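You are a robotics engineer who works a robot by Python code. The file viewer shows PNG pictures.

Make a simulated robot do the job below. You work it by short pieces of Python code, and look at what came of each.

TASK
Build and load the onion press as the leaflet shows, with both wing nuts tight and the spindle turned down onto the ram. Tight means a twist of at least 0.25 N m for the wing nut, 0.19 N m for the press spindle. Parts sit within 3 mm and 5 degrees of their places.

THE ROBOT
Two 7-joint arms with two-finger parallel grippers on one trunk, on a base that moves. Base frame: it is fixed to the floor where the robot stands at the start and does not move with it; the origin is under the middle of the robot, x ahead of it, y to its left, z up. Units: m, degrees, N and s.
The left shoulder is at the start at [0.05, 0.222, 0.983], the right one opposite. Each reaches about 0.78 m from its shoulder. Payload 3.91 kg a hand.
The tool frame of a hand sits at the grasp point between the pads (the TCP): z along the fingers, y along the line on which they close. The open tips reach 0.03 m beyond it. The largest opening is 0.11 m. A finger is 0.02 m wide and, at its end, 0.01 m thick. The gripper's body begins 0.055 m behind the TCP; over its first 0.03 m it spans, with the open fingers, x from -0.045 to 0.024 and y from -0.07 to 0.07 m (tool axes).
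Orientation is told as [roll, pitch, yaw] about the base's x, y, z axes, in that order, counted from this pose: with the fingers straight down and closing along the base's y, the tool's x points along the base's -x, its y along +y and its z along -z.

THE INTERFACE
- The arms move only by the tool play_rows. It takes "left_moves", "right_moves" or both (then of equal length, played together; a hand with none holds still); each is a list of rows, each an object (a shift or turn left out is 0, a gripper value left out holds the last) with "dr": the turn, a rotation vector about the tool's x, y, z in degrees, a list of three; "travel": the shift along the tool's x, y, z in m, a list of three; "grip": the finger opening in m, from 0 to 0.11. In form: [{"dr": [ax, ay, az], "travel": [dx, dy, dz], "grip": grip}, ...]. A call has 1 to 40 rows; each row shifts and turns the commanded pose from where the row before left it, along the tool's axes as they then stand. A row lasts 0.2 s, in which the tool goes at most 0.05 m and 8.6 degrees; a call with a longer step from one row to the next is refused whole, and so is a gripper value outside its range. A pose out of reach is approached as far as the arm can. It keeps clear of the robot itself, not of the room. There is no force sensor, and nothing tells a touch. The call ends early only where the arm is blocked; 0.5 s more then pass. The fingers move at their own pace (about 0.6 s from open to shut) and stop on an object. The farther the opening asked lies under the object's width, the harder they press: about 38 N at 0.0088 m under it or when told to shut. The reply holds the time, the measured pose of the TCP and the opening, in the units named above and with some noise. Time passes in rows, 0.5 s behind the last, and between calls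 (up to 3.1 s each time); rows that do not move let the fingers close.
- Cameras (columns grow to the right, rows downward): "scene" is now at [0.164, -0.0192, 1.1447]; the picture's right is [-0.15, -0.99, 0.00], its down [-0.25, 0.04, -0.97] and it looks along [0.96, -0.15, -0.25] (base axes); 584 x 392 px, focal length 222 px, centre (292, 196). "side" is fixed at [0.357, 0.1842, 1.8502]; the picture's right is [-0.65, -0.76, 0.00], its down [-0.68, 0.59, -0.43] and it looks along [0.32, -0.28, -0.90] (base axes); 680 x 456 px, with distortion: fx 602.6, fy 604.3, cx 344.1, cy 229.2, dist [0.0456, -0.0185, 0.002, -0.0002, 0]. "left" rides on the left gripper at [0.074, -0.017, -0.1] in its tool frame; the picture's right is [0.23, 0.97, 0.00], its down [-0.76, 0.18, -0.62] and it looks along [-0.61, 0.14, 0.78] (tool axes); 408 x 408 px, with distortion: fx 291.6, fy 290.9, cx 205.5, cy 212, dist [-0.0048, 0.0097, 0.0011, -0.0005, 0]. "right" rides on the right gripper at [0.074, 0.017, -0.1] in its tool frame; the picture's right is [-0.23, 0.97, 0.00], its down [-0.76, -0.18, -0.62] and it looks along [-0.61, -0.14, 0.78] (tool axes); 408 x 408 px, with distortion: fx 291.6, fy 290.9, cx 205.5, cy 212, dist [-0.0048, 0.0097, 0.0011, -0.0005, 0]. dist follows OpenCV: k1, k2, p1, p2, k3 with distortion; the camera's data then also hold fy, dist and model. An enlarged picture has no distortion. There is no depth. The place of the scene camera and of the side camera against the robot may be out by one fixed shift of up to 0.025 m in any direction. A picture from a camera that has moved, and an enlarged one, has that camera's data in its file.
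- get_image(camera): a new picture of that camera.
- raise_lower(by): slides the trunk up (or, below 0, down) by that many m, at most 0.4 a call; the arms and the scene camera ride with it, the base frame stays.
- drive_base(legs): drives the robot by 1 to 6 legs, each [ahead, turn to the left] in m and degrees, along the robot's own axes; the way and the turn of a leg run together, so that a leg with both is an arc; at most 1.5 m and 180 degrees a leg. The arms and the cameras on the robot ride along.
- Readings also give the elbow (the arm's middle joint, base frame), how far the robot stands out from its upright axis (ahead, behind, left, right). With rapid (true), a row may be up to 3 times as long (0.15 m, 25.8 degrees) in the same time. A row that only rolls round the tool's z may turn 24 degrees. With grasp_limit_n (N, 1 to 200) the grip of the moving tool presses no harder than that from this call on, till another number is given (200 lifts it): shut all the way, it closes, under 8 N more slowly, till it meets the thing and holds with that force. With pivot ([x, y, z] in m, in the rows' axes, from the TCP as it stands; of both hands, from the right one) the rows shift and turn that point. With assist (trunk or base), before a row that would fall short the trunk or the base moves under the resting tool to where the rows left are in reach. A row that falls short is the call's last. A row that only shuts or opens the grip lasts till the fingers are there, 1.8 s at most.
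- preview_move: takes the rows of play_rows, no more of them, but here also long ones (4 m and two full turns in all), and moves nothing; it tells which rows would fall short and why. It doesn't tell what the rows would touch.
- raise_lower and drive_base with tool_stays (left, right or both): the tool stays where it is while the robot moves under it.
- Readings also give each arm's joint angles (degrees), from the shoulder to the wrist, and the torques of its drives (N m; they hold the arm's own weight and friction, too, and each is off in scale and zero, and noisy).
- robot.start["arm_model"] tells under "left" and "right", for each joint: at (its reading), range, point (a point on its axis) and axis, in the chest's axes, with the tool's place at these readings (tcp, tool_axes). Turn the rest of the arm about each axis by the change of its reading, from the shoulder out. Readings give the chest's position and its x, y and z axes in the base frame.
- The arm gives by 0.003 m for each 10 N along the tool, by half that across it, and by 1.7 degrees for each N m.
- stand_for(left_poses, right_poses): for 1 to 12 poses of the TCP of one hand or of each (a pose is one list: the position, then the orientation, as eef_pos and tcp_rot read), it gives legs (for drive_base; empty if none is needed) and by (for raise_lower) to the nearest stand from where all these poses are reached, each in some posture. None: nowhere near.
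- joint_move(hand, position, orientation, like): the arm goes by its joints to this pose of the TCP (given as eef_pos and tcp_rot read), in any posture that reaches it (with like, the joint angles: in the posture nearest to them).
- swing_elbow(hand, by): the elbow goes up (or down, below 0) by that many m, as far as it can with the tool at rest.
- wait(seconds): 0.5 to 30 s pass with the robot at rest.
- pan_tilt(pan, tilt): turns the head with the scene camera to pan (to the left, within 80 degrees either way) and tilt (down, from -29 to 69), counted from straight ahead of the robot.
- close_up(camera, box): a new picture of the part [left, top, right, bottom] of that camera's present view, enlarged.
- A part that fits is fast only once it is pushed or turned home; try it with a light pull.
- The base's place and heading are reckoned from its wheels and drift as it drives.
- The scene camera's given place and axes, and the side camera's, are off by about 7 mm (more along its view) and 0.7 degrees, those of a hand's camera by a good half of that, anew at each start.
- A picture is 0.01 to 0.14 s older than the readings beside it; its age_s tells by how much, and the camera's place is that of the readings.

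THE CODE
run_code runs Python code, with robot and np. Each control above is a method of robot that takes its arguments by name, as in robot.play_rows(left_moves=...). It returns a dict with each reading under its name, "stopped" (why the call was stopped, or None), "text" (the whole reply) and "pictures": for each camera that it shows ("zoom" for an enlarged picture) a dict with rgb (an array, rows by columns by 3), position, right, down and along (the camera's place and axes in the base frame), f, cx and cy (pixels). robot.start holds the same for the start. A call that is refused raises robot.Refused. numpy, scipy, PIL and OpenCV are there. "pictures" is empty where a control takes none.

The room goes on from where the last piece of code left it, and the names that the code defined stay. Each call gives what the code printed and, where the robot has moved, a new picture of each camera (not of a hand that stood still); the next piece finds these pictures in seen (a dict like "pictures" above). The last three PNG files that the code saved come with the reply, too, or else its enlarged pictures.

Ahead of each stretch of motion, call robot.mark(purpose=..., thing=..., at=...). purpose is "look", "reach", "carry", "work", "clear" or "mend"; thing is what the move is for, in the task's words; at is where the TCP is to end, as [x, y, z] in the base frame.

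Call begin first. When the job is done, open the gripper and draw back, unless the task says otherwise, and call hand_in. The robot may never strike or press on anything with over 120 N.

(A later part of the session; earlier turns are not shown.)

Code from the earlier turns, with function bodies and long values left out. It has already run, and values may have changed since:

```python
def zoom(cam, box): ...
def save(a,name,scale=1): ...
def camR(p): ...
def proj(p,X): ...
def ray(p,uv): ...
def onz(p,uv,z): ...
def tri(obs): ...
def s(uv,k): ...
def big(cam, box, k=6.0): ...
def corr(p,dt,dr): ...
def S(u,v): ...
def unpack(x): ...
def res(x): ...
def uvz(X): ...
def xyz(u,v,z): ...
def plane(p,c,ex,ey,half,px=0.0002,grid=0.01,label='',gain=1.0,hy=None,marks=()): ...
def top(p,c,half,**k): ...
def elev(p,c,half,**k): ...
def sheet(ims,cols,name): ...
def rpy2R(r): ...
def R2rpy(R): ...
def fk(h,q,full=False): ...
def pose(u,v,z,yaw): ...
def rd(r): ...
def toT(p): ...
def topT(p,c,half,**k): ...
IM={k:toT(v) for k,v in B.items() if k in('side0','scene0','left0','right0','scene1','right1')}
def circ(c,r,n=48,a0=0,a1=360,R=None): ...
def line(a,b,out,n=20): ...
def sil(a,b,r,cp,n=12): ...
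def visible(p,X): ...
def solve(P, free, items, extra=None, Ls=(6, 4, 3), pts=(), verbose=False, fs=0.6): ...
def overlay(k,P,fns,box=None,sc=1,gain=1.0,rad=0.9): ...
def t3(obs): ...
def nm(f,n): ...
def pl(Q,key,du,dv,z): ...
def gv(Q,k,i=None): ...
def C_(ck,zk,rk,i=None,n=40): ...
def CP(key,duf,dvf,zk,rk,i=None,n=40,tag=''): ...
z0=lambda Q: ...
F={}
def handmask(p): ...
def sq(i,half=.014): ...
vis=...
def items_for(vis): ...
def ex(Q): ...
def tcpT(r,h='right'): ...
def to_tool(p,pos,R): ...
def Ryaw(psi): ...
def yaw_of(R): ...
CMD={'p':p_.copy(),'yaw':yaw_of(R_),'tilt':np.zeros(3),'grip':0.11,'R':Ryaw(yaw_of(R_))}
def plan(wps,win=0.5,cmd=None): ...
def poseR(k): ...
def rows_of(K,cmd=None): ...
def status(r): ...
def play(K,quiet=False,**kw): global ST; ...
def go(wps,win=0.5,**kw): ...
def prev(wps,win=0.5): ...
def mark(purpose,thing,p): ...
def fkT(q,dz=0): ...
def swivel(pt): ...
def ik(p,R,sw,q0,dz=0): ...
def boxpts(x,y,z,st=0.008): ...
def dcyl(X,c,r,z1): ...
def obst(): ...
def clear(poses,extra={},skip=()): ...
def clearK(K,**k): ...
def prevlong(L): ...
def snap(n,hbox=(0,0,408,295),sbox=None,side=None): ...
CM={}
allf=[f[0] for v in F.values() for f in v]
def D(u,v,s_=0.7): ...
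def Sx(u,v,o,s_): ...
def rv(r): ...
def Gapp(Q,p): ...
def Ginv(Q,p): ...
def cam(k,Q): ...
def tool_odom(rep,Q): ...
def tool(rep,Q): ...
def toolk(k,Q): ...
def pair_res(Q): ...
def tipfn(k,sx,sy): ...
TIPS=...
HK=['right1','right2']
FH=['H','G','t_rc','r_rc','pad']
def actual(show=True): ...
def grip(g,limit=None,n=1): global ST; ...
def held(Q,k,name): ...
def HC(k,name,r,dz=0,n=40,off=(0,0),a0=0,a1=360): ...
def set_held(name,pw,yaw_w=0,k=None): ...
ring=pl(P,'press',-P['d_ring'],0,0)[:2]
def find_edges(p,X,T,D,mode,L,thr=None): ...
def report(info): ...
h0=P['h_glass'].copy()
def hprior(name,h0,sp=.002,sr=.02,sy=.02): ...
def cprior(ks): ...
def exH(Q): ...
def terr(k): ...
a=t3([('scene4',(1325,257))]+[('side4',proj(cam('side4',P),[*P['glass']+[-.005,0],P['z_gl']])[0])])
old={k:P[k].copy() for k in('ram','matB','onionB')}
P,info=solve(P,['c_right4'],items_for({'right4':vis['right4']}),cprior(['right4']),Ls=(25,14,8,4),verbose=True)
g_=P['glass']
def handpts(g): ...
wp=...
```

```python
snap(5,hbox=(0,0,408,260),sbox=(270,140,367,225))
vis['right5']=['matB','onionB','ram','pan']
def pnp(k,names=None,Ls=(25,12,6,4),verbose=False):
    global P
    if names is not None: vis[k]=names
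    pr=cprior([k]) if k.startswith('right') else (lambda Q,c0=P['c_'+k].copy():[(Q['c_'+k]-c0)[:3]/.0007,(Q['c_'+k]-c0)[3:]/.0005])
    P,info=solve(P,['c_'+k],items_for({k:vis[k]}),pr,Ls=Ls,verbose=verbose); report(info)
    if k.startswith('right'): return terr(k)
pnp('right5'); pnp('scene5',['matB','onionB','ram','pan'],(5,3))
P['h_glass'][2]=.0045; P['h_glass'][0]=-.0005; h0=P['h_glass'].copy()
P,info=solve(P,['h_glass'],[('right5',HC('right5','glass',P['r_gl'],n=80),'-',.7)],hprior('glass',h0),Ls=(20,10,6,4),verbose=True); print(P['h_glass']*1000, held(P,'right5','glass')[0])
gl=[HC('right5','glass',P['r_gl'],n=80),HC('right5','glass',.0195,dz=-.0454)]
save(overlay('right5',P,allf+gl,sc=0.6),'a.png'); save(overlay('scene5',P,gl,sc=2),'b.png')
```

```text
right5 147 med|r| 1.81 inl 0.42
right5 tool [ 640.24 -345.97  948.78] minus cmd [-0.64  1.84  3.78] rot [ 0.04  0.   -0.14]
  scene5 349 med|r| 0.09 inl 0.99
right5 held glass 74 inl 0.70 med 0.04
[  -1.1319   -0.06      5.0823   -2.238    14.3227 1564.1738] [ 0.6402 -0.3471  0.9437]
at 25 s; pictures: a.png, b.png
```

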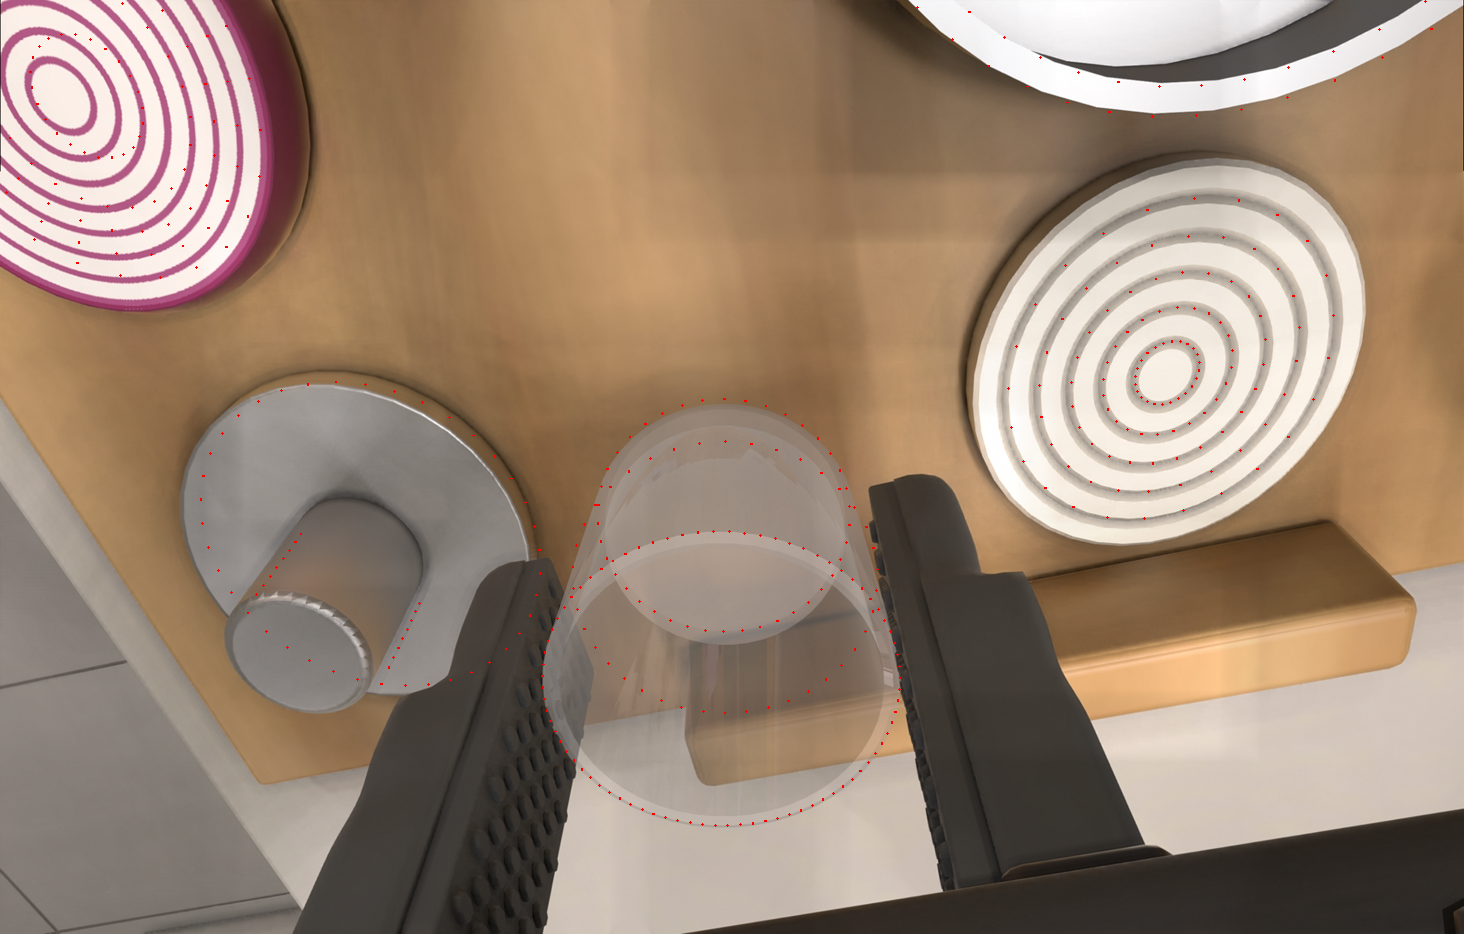

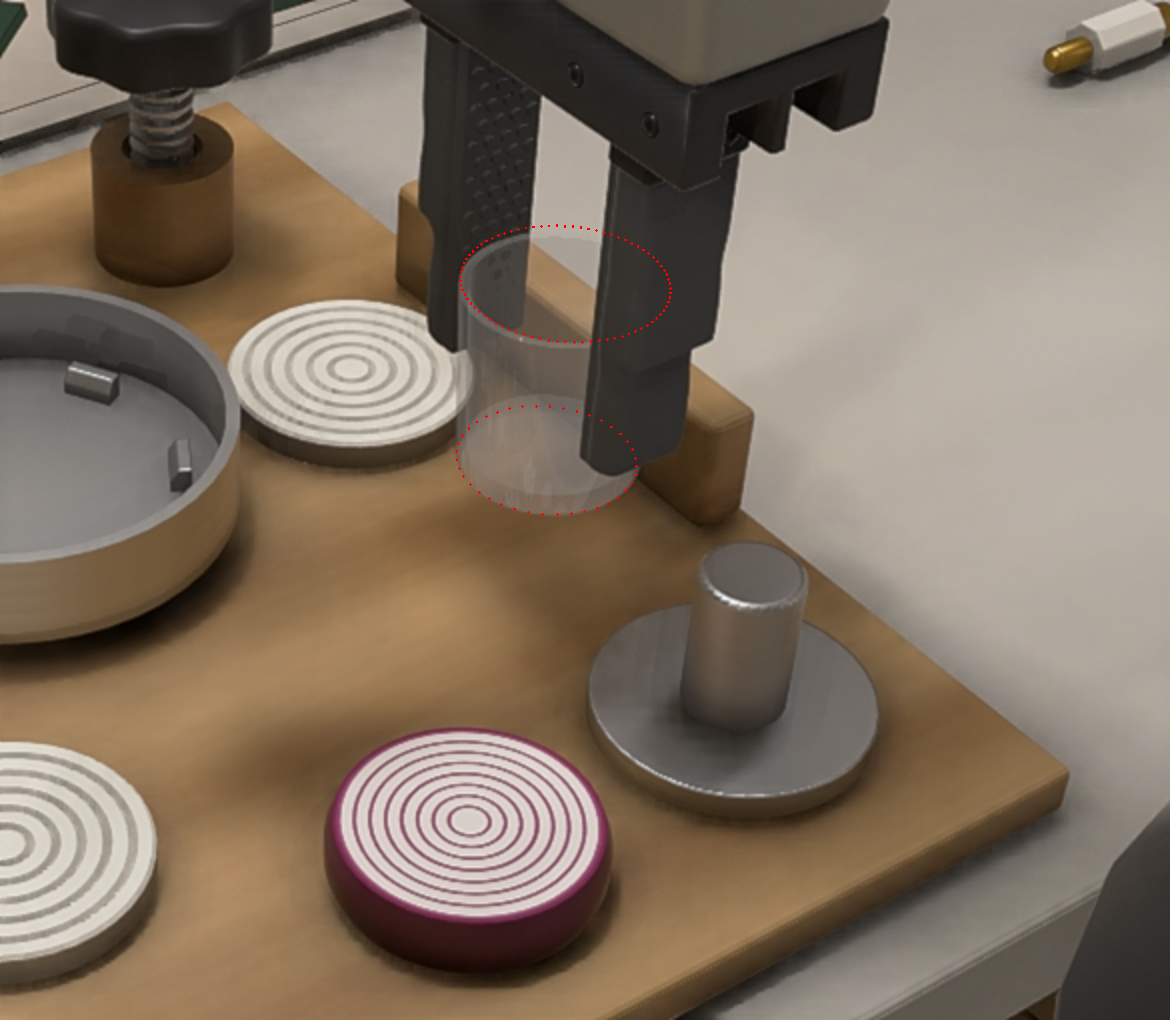

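```python
def pnp(k,names=None,Ls=(14,7,4),verbose=False,starts=4):
    global P
    if names is not None: vis[k]=names
    its=items_for({k:vis[k]})
    if not k.startswith('right'):
        c0=P['c_'+k].copy(); P,info=solve(P,['c_'+k],its,lambda Q:[(Q['c_'+k]-c0)[:3]/.0007,(Q['c_'+k]-c0)[3:]/.0005],Ls=(5,3),verbose=verbose); report(info); return
    Q=dict(P); Q['c_'+k]=np.zeros(6); dc=CM[k]['p']-toolk(k,Q)[0]; best=None; rng=np.random.default_rng(0)
    for i,d in enumerate([dc*0.5,dc,np.zeros(3)]+[dc*.5+rng.normal(size=3)*.001 for _ in range(12)]):
        Q=dict(P); Q['c_'+k]=np.r_[d,0,0,0]; Q,info=solve(Q,['c_'+k],its,cprior([k]),Ls=Ls); r=np.concatenate(info['r']); sc_=(abs(r)<1.5).sum()
        if best is None or sc_>best[0]: best=(sc_,Q,info,(abs(r)<1.5).mean())
        if i>=starts-1 and best[3]>0.6: break
    P=best[1]; report(best[2])
    if verbose:
        for m,r in zip(best[2]['M'],best[2]['r']): print('   ',m[1].nm,len(r),'inl %.2f'%np.mean(abs(r)<1.5),'med %.2f'%np.median(r))
    return terr(k)
pnp('right5'); HK.append('right5')
tgt=ring+[-.0002,.0011-.0010]
wp=[dict(z=1.0,v=0.12),dict(p=[.576,-.19,1.015],v=.18),dict(p=[*tgt,1.005],v=.18),dict(z=.946,v=.08)]
go(wp); actual()
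snap(6,sbox=(130,170,260,290))
pnp('right6',['ring','ped','frame','postR']); pnp('scene6',['ring','postL','postR'])
gl=[HC('right6','glass',P['r_gl'],n=80),HC('right6','glass',.0195,dz=-.0454)]
print(held(P,'right6','glass')[0],ring)
save(overlay('right6',P,allf+gl,sc=0.6),'a.png'); save(overlay('scene6',P,gl+[f[0] for f in F['ring']],sc=1.6,gain=1.3),'b.png')
```

```text
right5 238 med|r| 0.47 inl 0.85
right5 tool [ 641.35 -346.88  945.62] minus cmd [0.47 0.94 0.62] rot [ 0.16 -0.1  -0.26]
t 28.7 stop None | tcp [590.7 -36.4 947.2] rpy [ -0.1  -0.2 -90.2] | cmd [587.9 -40.4 946. ] -89.5 | open 0.0422 
   q [108.5, 57.1, -110.3, 123.9, -84.2, 80.8, -1.2] tau [8.83, -1.89, 5.52, -0.63, -0.12, -0.05, -0.09] chest z 1.132
   actual [588.17 -37.05 948.33] [  0.11  -0.09 -89.82]  err [0.27 3.36 2.33] -0.28
  right6 132 med|r| 0.46 inl 0.77
right6 tool [588.67 -38.44 947.88] minus cmd [0.77 1.97 1.88] rot [ 0.07 -0.21 -0.25]
  scene6 136 med|r| 0.13 inl 0.99
[ 0.5886 -0.0396  0.9428] [ 0.5881 -0.0405]
at 29 s; pictures: scene, right, side, a.png, b.png
```

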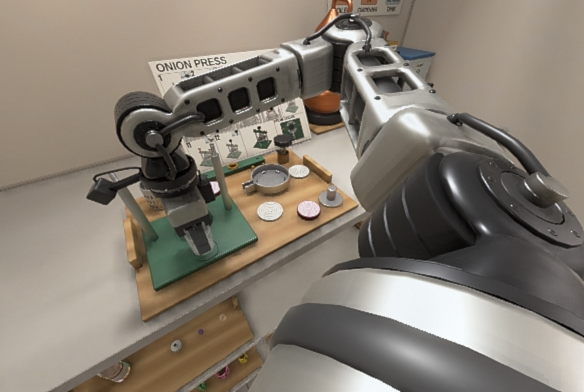

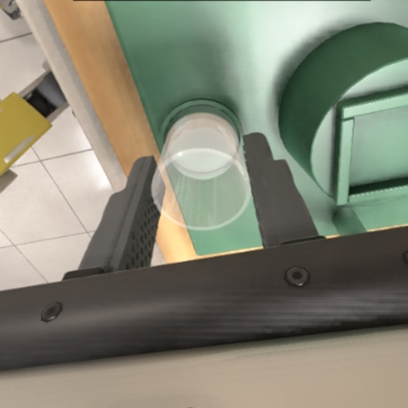

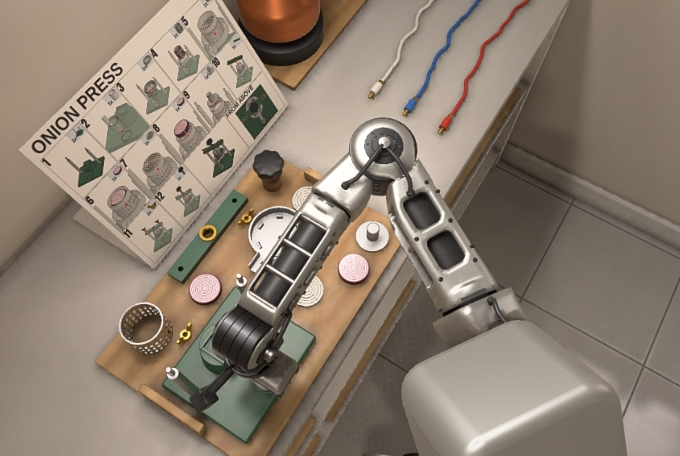

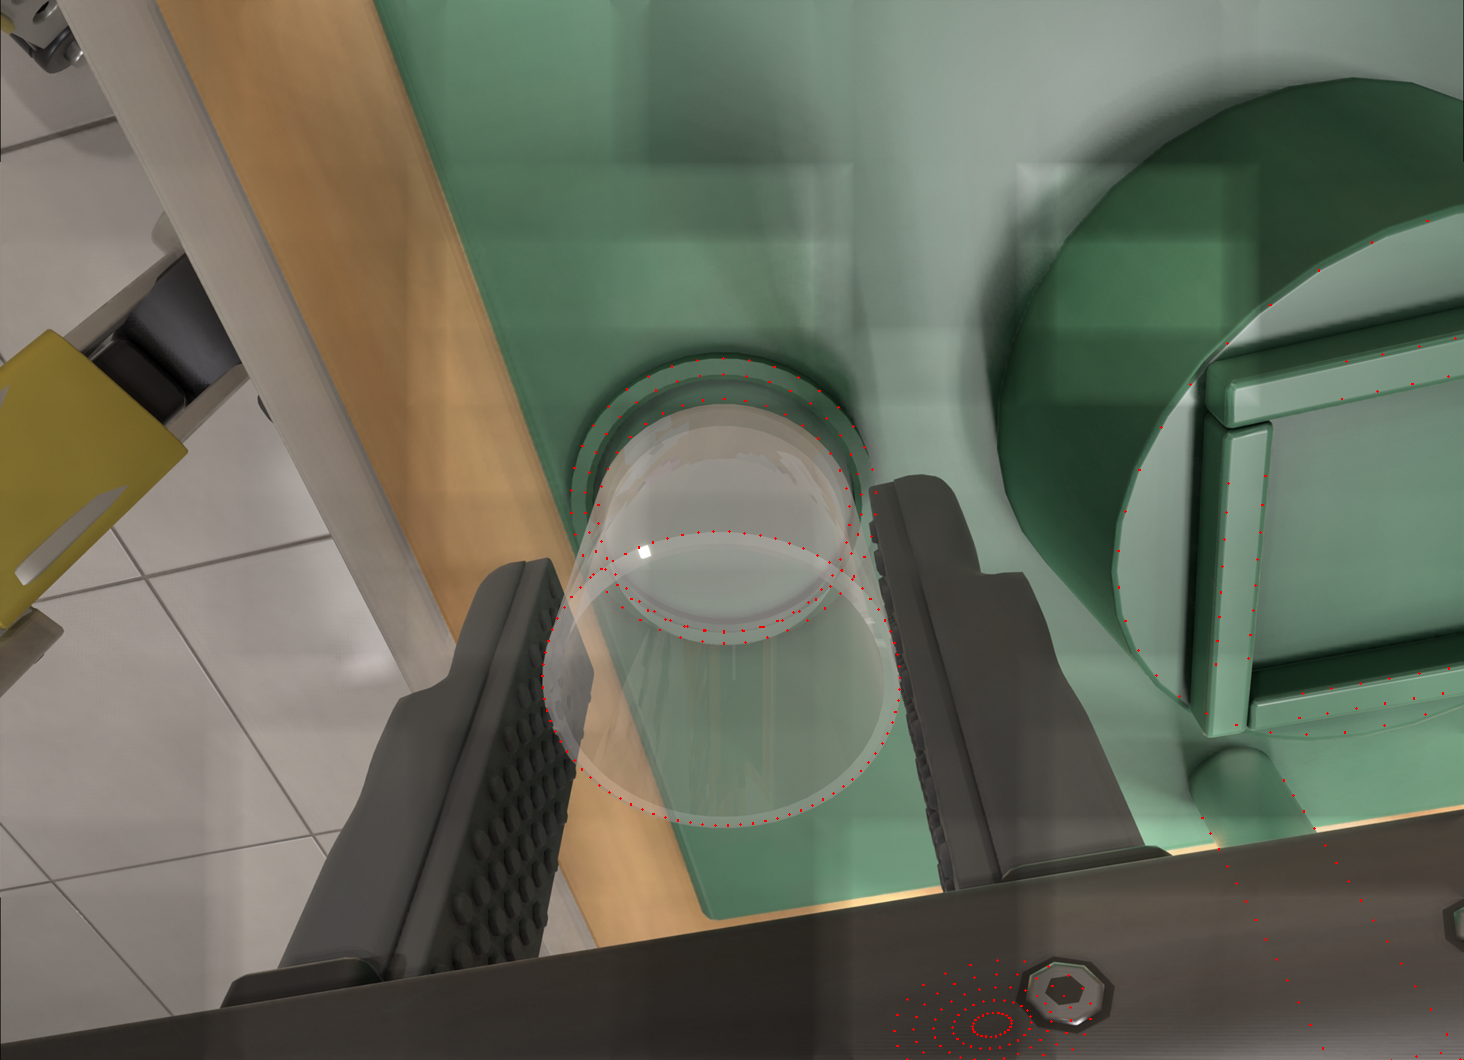

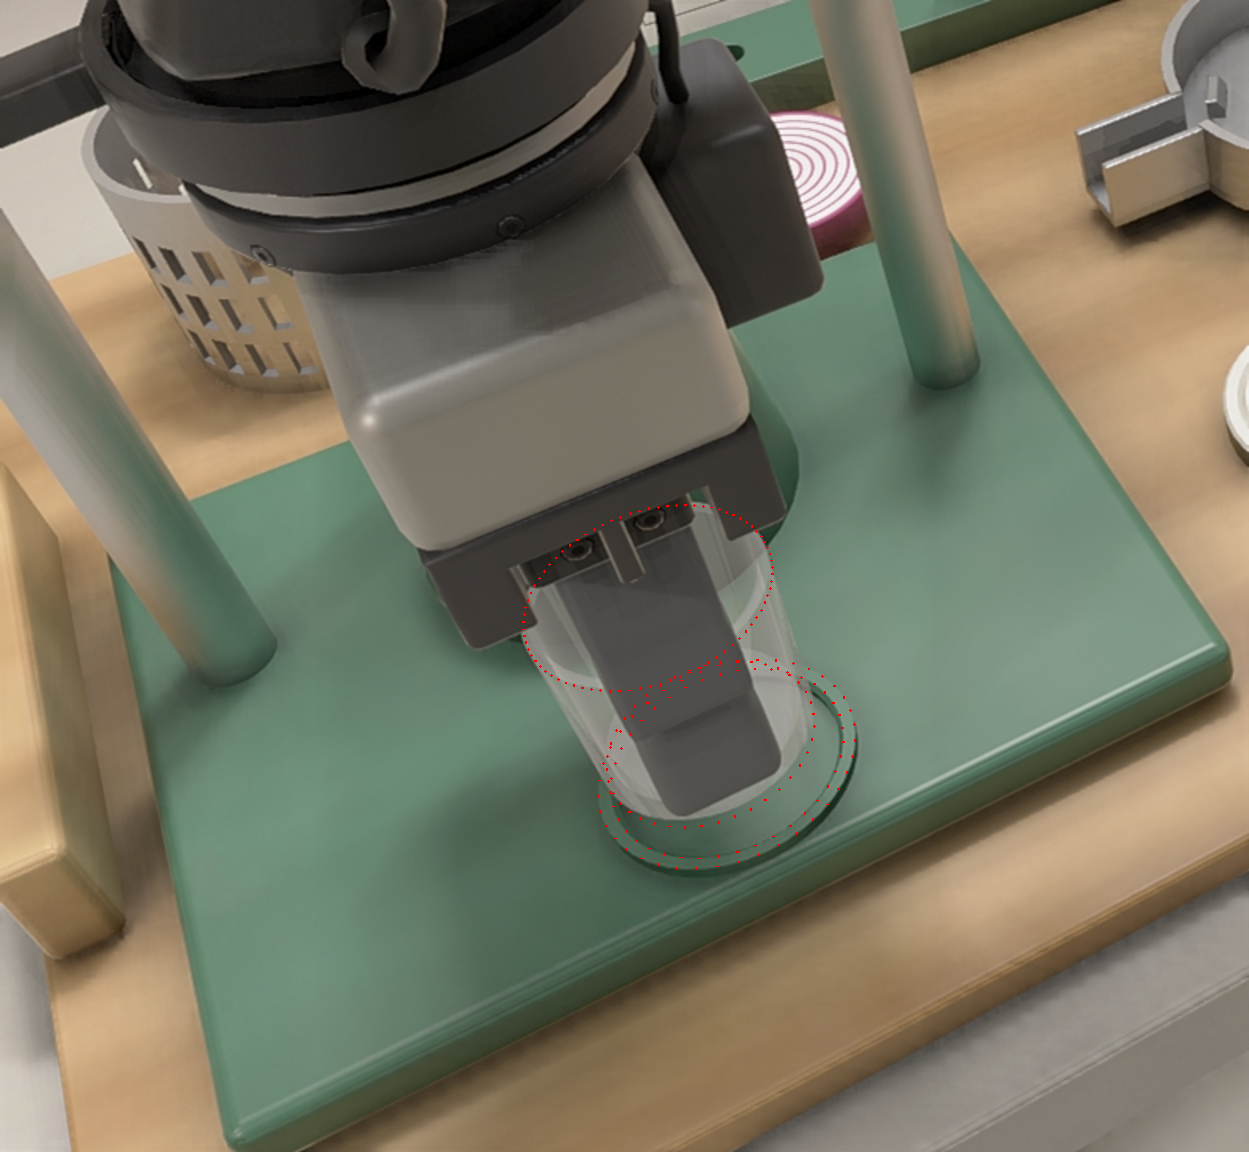

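```python
HK.append('right6')
def rebase(k):
    p,R=toolk(k,P); y=(yaw_of(R)-CMD['yaw']+180)%360-180+CMD['yaw']; CMD.update(p=p.copy(),yaw=float(y)); CMD['R']=poseR(np.r_[p,y,0,CMD['tilt']])
rebase('right6')
go([dict(d=[-.0005,-.0007,-.003],v=.02),dict(d=[0,0,-.0074],v=.02)],win=.3); actual()
c=[*P['pan'],P['z_pan']]
sheet([topT(cam('side0',P),np.array(c)+[0,.02,0],.075,px=.0002,hy=.06),topT(cam('scene1',P),np.array(c)+[0,.02,0],.075,px=.0002,hy=.06,gain=1.3),topT(cam('right1',P),np.array(c)+[0,.02,0],.075,px=.0002,hy=.06),elev(cam('scene0',P),np.array(c)+[0,.02,-.01],.075,px=.0002,hy=.04,gain=1.3)],2,'a.png')
```

```text
t 29.9 stop None | tcp [590.4 -38.  937.6] rpy [ -0.1  -0.2 -90.2] | cmd [588.2 -39.1 937.5] -89.8 | open 0.0422 
   q [107.3, 57.2, -110.9, 124.3, -85.7, 79.8, -0.8] tau [8.73, -0.87, 5.67, 0.03, -0.13, -0.09, -0.02] chest z 1.132
   actual [587.03 -38.81 938.24] [  0.1   -0.1  -89.73]  err [-1.14  0.33  0.76] 0.06
at 30 s; pictures: scene, right, side, a.png
```

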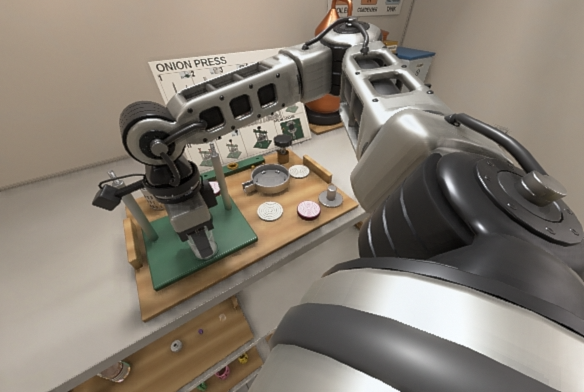

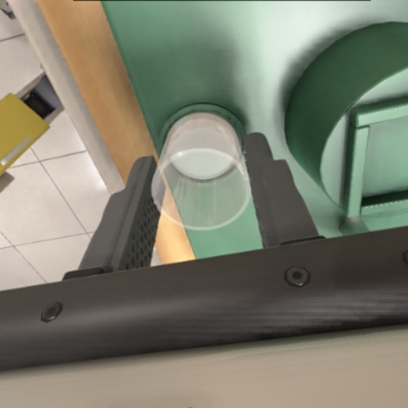

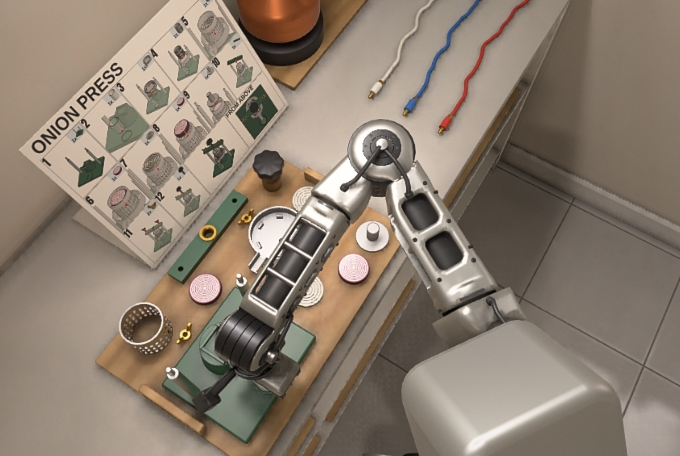

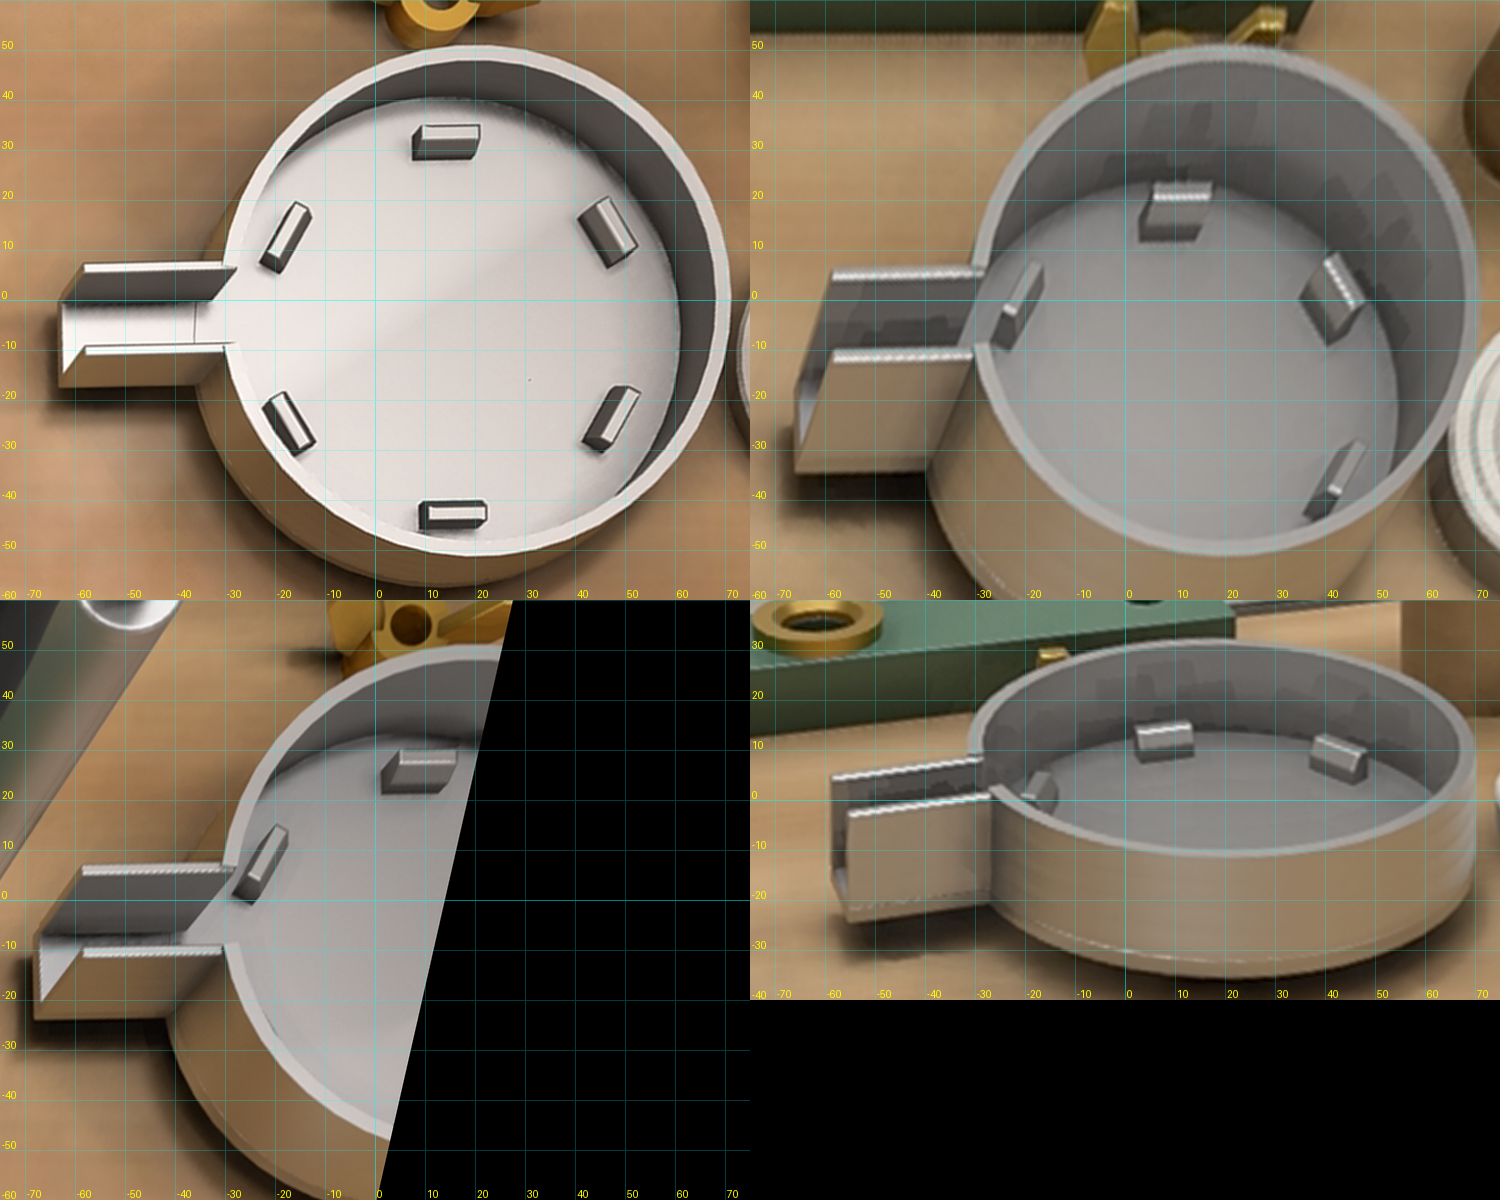

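```python
P['panp']=np.r_[P['pan'],np.radians(91.3)]; P['w_sp']=np.array([.00725,.00875])
def spout(fr):
    def mkf(i,g):
        def f(Q,cp):
            c,R=fr(Q); w=g*Q['w_sp'][i]; return line(c+R@[.054,w,0],c+R@[.076,w,0],R@[0,g,0],12)
        return nm(f,'spout%d%d'%(i,g))
    return [(mkf(0,1),'+',1),(mkf(0,-1),'+',1),(mkf(1,1),'-',1),(mkf(1,-1),'-',1)]
F['spout']=spout(lambda Q:(np.array([*Q['pan'],Q['z_pan']]),rv([0,0,Q['yaw_pan']]))); P['yaw_pan']=np.radians(91.3)
Q,info=solve(P,['yaw_pan','w_sp'],items_for({'side0':['spout']}),None,Ls=(3,2),verbose=True); print(np.degrees(Q['yaw_pan']),Q['w_sp'])
Q2,info=solve(Q,['yaw_pan'],items_for({'right1':['spout']}),None,Ls=(3,2),verbose=True); print(np.degrees(Q2['yaw_pan'])); P=Q
pan=P['pan']; ypick=np.degrees(P['yaw_pan'])-91.3-208.7
def obst():
    o={}
    for n,g in(('L',1),('R',-1)):
        c=pl(P,'press',0,g*P['half'],0); o['post'+n]=(c,.008,P['z_sh']); o['stud'+n]=(c,.004,P['z_stud'])
    o['knob']=((.789,-.34),.027,.953); o['ped']=(P['press'],.04,.937); o.update(OB)
    return o
OB={'glass':(ring,.0216,.933),'ram':(P['ram'],.011,.912),'basket':(P['basket'],.034,.934)}
wp=[dict(z=1.02,v=.15),dict(p=[.585,-.17,1.035],yaw=-135,grip=.07),dict(p=[*pan,1.0],yaw=ypick+8,grip=.11),dict(z=.945,yaw=ypick,v=.1)]
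c=dict(CMD,grip=.062); K=plan(wp,cmd=c); sv=CMD['grip']; CMD['grip']=.062; print(len(K),clearK(K)); CMD['grip']=sv
mark("clear","the glass",[*ring,1.02])
grip(0.062)
mark("reach","the juice pan",[*pan,.9155])
go(wp); actual()
```

```text
side0 spout01 12 inl 1.00 med -0.19
side0 spout0-1 12 inl 1.00 med 0.17
side0 spout11 12 inl 1.00 med 0.15
side0 spout1-1 12 inl 1.00 med -0.16
91.41275075768932 [0.0076 0.009 ]
right1 spout01 3 inl 1.00 med 0.32
right1 spout11 9 inl 1.00 med -0.04
91.84260369012557
22 {'postL': 37, 'studL': 41, 'postR': 29, 'studR': 27, 'ped': -2, 'glass': 9}
t 30.5 stop None | tcp [590.  -36.7 936.9] rpy [ -0.1  -0.2 -90.2] | cmd [588.2 -39.1 937.5] -89.8 | open 0.0624 
   q [107.3, 57.2, -110.9, 124.4, -85.8, 79.7, -0.7] tau [8.78, -0.91, 5.52, -0.63, -0.06, 0.02, -0.07] chest z 1.132
t 35.4 stop None | tcp [ 715.7 -254.8  944.2] rpy [  0.   -0.1 151. ] | cmd [ 716.8 -256.1  945. ] -208.6 | open 0.1087 
   q [108.3, 83.3, -110.2, 97.8, -88.1, 87.8, 67.1] tau [7.14, -3.01, 6.47, -0.24, -0.05, 0.01, -0.08] chest z 1.1348
   actual [ 717.19 -256.35  944.42] [  -0.11    0.03 -208.62]  err [ 0.34 -0.3  -0.58] -0.03
at 35 s; pictures: scene, right, side
```

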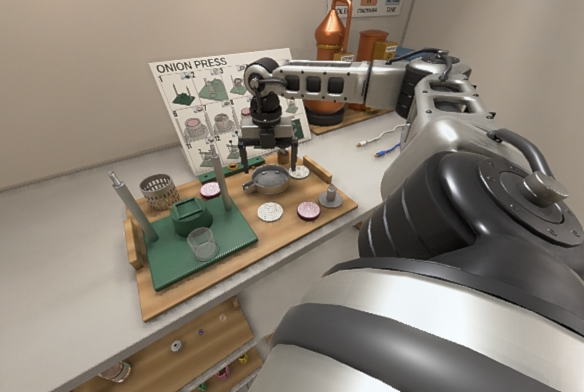

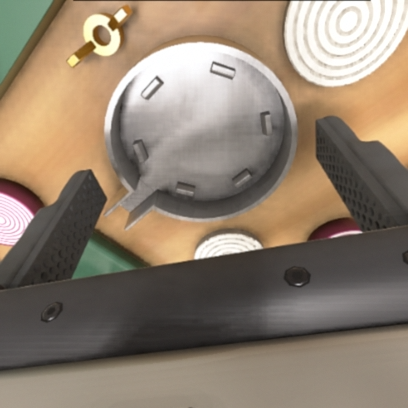

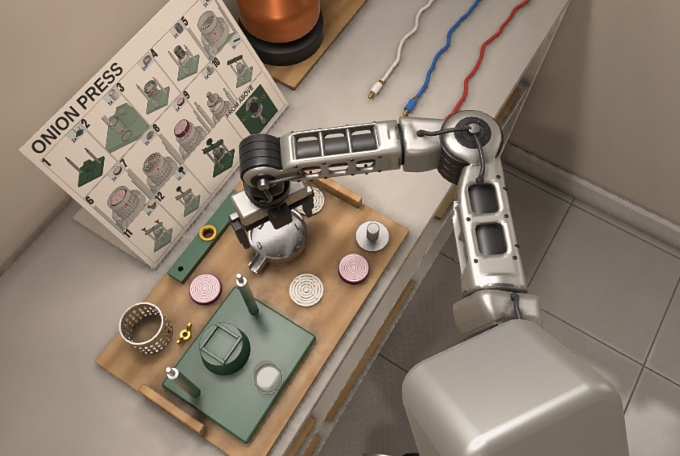

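```python
snap(7,sbox=(95,130,345,300),side=(215,320,328,410))
pnp('right7',['pan','spout','matB','matA','onionA','nutB','bar'],verbose=False); HK.append('right7')
pnp('scene7',['matA','onionB','ram','basket','postL','postLtop','postR','postRtop','ped','onionA'])
P['glass']=ring.copy(); P['z_gl']=P['z_gl']+.016
Q,info=solve(P,['glass','z_gl'],items_for({'scene7':['glass'],'side7':['glass']}),None,Ls=(6,4,3)); report(info); print('glass - ring',(Q['glass']-ring)*1000,Q['z_gl']); P=Q
allf=[f[0] for v in F.values() for f in v]
save(overlay('right7',P,allf,sc=0.6),'a.png'); save(overlay('scene7',P,allf,sc=1),'b.png')
```

```text
right7 296 med|r| 0.71 inl 0.83
right7 tool [ 716.74 -256.61  943.98] minus cmd [-0.11 -0.56 -1.02] rot [-0.13 -0.14 -0.05]
  scene7 757 med|r| 0.12 inl 0.96
  scene7 40 med|r| 0.07 inl 0.97
  side7 22 med|r| 0.15 inl 0.95
glass - ring [-1.111   0.4721] 0.9328104238723716
at 35 s; pictures: a.png, b.png
```

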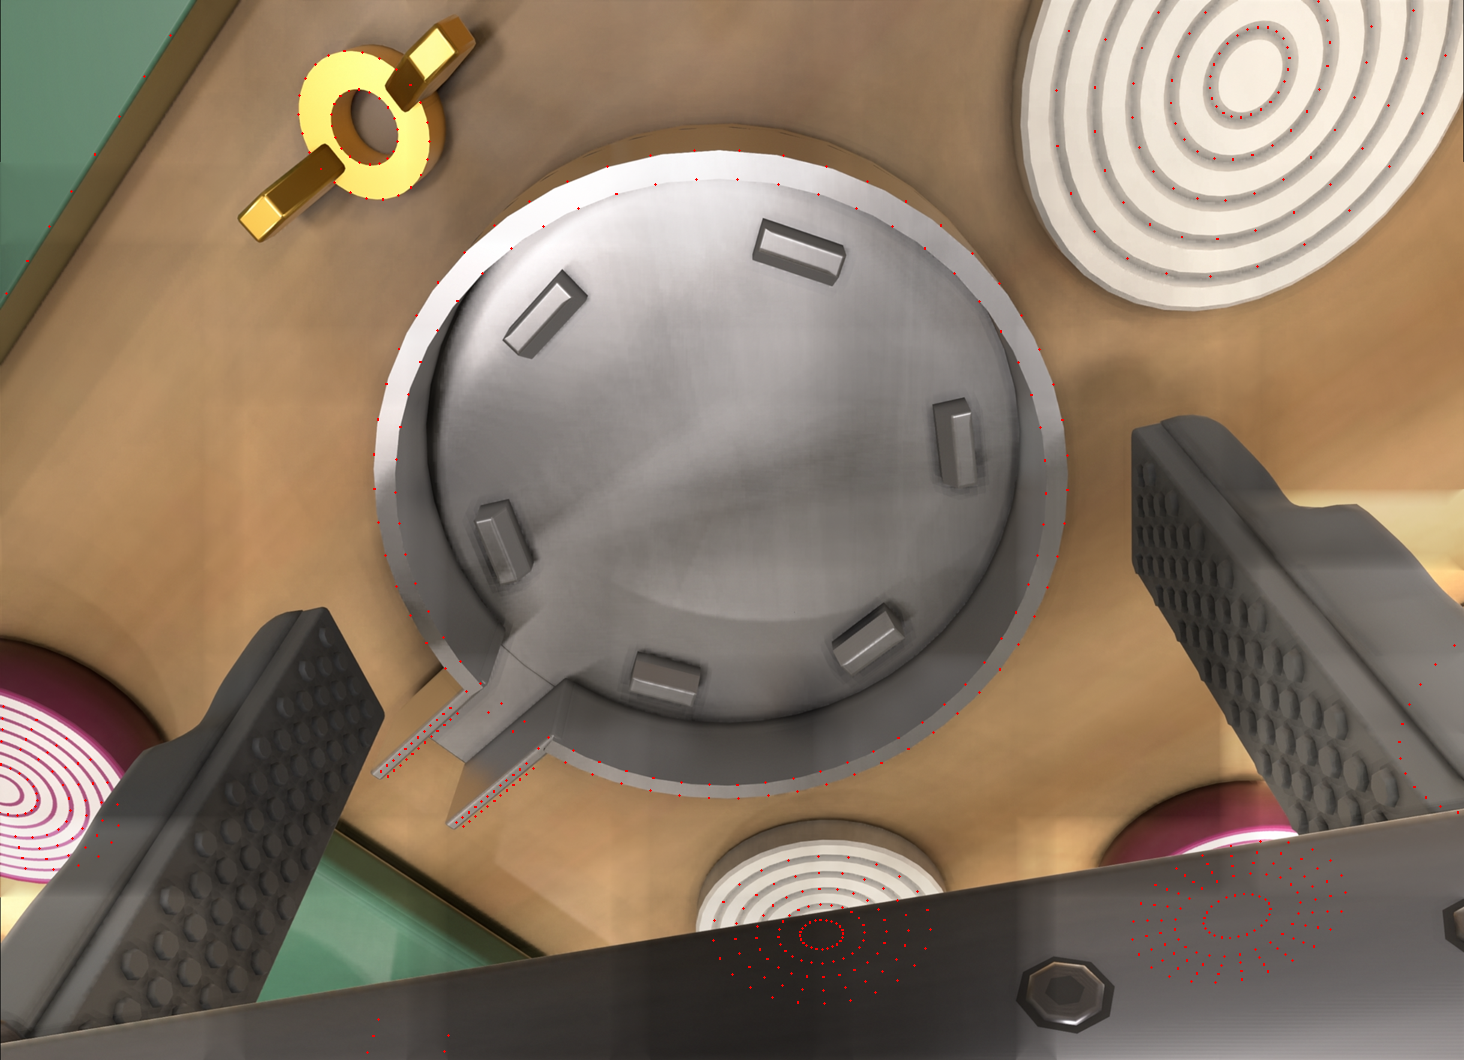

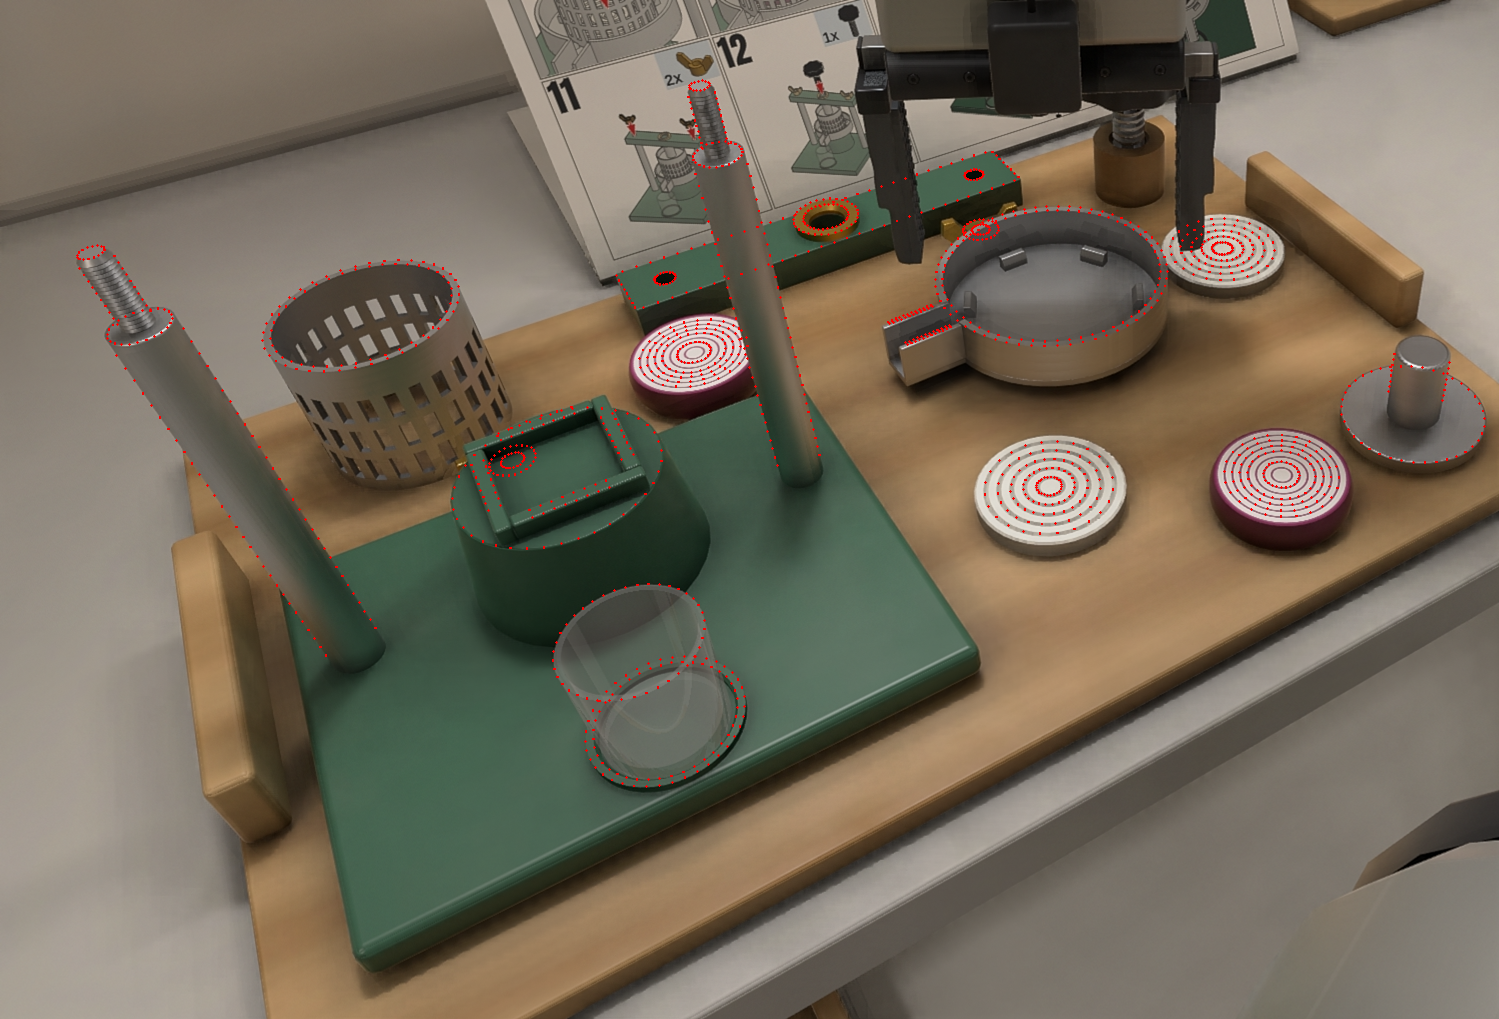

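```python
P['sp_z']=np.array([-.0003,-.001])
def spout(fr):
    def mkf(i,g):
        def f(Q,cp):
            c,R=fr(Q); w=g*Q['w_sp'][i]; return line(c+R@[.054,w,Q['sp_z'][0]],c+R@[.076,w,Q['sp_z'][1]],R@[0,g,0],12)
        return nm(f,'spout%d%d'%(i,g))
    return [(mkf(0,1),'+',1),(mkf(0,-1),'+',1),(mkf(1,1),'-',1),(mkf(1,-1),'-',1)]
panfr=lambda Q:(np.array([*Q['pan'],Q['z_pan']]),rv([0,0,Q['yaw_pan']]))
F['spout']=spout(panfr)
Q,info=solve(P,['yaw_pan','w_sp','sp_z'],items_for({k:['spout'] for k in('side0','right1','right7','scene1','scene0')}),None,Ls=(4,3,2)); report(info); print(np.degrees(Q['yaw_pan']),Q['w_sp'],Q['sp_z'],info['sd']); P=Q
c=np.array([*P['pan'],P['z_pan']]); R_=rv([0,0,P['yaw_pan']])
# lug top corners, triangulated
for a_,b_ in [((763,232),S(1238,549)),]: pass
zl=P['z_pan']-.0125
sheet([plane(cam(k,P),np.r_[P['pan'],zl],R_[:,0],R_[:,1],.05,px=.000125,grid=.01,label=k) for k in('side0','right7')],2,'a.png')
```

```text
right1 7 med|r| 0.03 inl 1.00
  right7 48 med|r| 0.07 inl 1.00
  scene0 48 med|r| 0.67 inl 1.00
  scene1 48 med|r| 0.68 inl 1.00
  side0 48 med|r| 0.35 inl 1.00
91.08081573398783 [0.0075 0.009 ] [-0.0013 -0.0013] {'yaw_pan': array([0.0003]), 'w_sp': array([0., 0.]), 'sp_z': array([0.0001, 0.0001])}
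at 35 s; pictures: a.png
```

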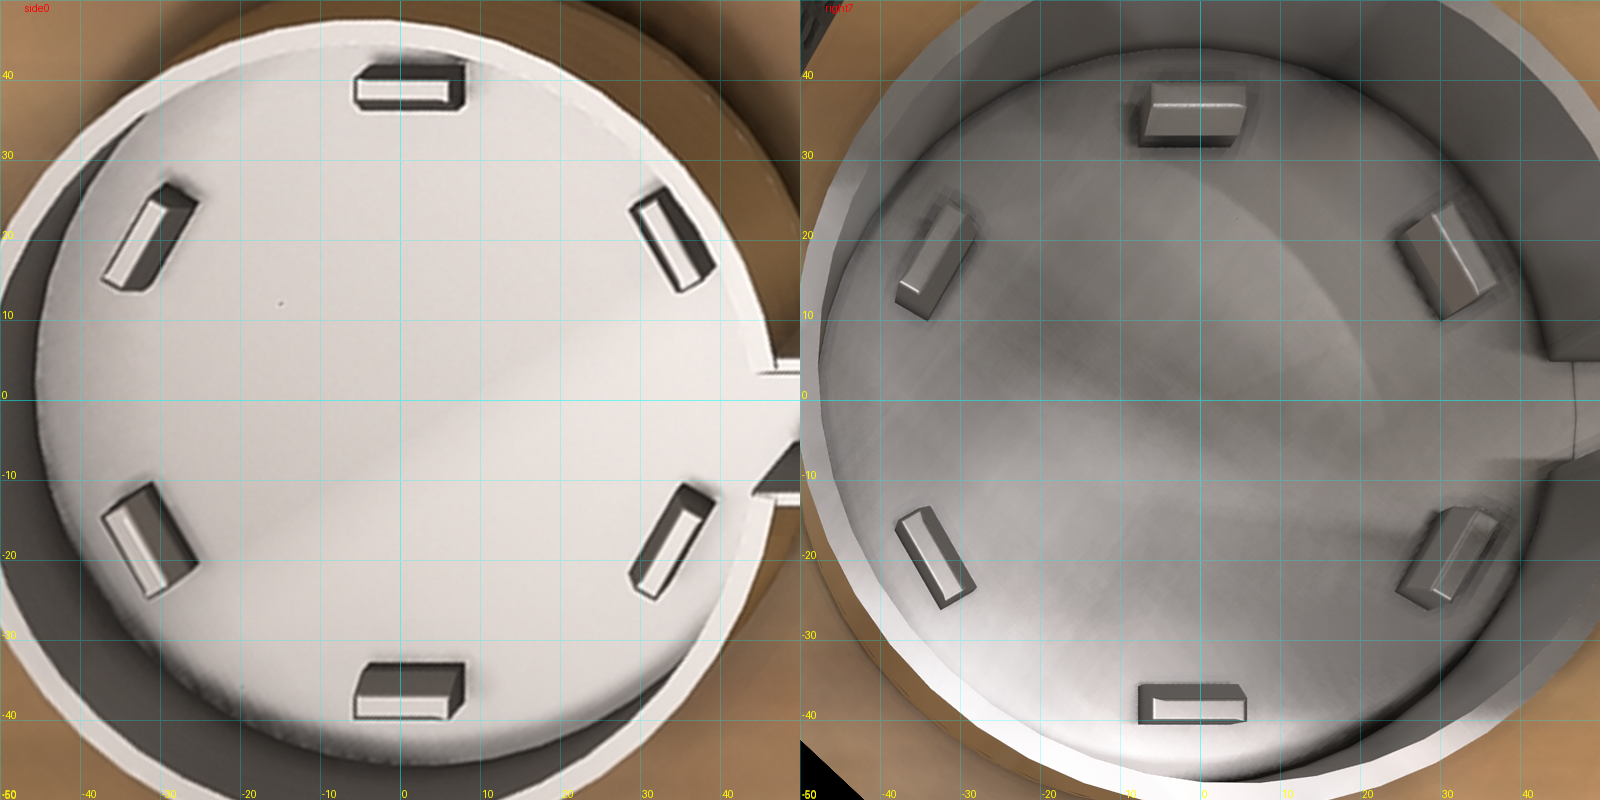

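```python
rebase('right7')
go([dict(p=[*pan,.935],v=.05),dict(z=.9155,v=.05)],win=.4); actual()
grip(0.0,30)
cen=P['press'][:2]
mark("carry","the juice pan",[*cen,.9745])
go([dict(d=[0,0,.03],v=.06)],win=.4); actual()
snap(8,hbox=(0,0,408,280),sbox=(225,140,322,205))
def panitems(k,name='pan'):
    fr=lambda Q:held(Q,k,name)
    return [(HC(k,name,P['r_pan'][0],n=90,a0=12,a1=348),'e',.7),(HC(k,name,P['r_pan'][1],n=90,a0=12,a1=348),'e',.7)]+spout(fr)
P['h_pan']=np.array([0,0,.016,0,0,P['yaw_pan']-np.radians(CMD['yaw'])]); h0=P['h_pan'].copy()
P,info=solve(P,['h_pan'],[('right8',f,m,w) for f,m,w in panitems('right8')],hprior('pan',h0),Ls=(12,8,4,3),verbose=True); print(P['h_pan']*1000,h0*1000,info['sd'])
save(overlay('right8',P,[f[0] for f in panitems('right8')],sc=0.6),'a.png')
```

```text
t 36.9 stop None | tcp [ 717.5 -256.2  914.8] rpy [  0.   -0.1 151. ] | cmd [ 716.8 -256.1  915.5] -208.6 | open 0.1087 
   q [104.7, 83.0, -111.6, 97.6, -89.1, 82.8, 67.1] tau [6.77, -2.98, 6.24, -0.15, -0.1, -0.05, -0.06] chest z 1.1348
   actual [ 716.84 -257.29  916.26] [  -0.09    0.08 -208.65]  err [-0.   -1.24  0.76] -0.0
t 37.4 stop None | tcp [ 717.6 -256.2  914.8] rpy [  0.   -0.1 151. ] | cmd [ 716.8 -256.1  915.5] -208.6 | open 0.1016 
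   q [104.6, 83.0, -111.6, 97.6, -89.1, 82.8, 67.1] tau [7.08, -2.73, 6.51, -0.01, -0.06, 0.0, -0.03] chest z 1.1348
t 38.9 stop None | tcp [ 716.4 -254.7  945. ] rpy [  0.   -0.1 151. ] | cmd [ 716.8 -256.1  945.5] -208.6 | open 0.1016 
   q [107.0, 83.4, -108.6, 97.8, -88.2, 88.1, 67.1] tau [8.16, -3.17, 7.25, -0.38, -0.04, 0.1, -0.06] chest z 1.1348
   actual [ 718.   -255.81  946.16] [   0.05    0.04 -208.56]  err [1.15 0.24 0.66] 0.09
right8 held pan 63 inl 0.83 med -0.42
right8 held pan 75 inl 0.76 med 0.53
right8 spout01 11 inl 1.00 med -0.21
right8 spout0-1 12 inl 0.58 med 0.02
right8 spout11 12 inl 0.58 med -0.50
right8 spout1-1 10 inl 1.00 med -0.28
[  -0.2123    0.0578   15.6396    0.567     2.7132 5230.0963] [   0.        0.       16.        0.        0.     5231.1436] {'h_pan': array([0.    , 0.    , 0.0001, 0.0012, 0.0013, 0.0007])}
at 39 s; pictures: scene, right, side, a.png
```

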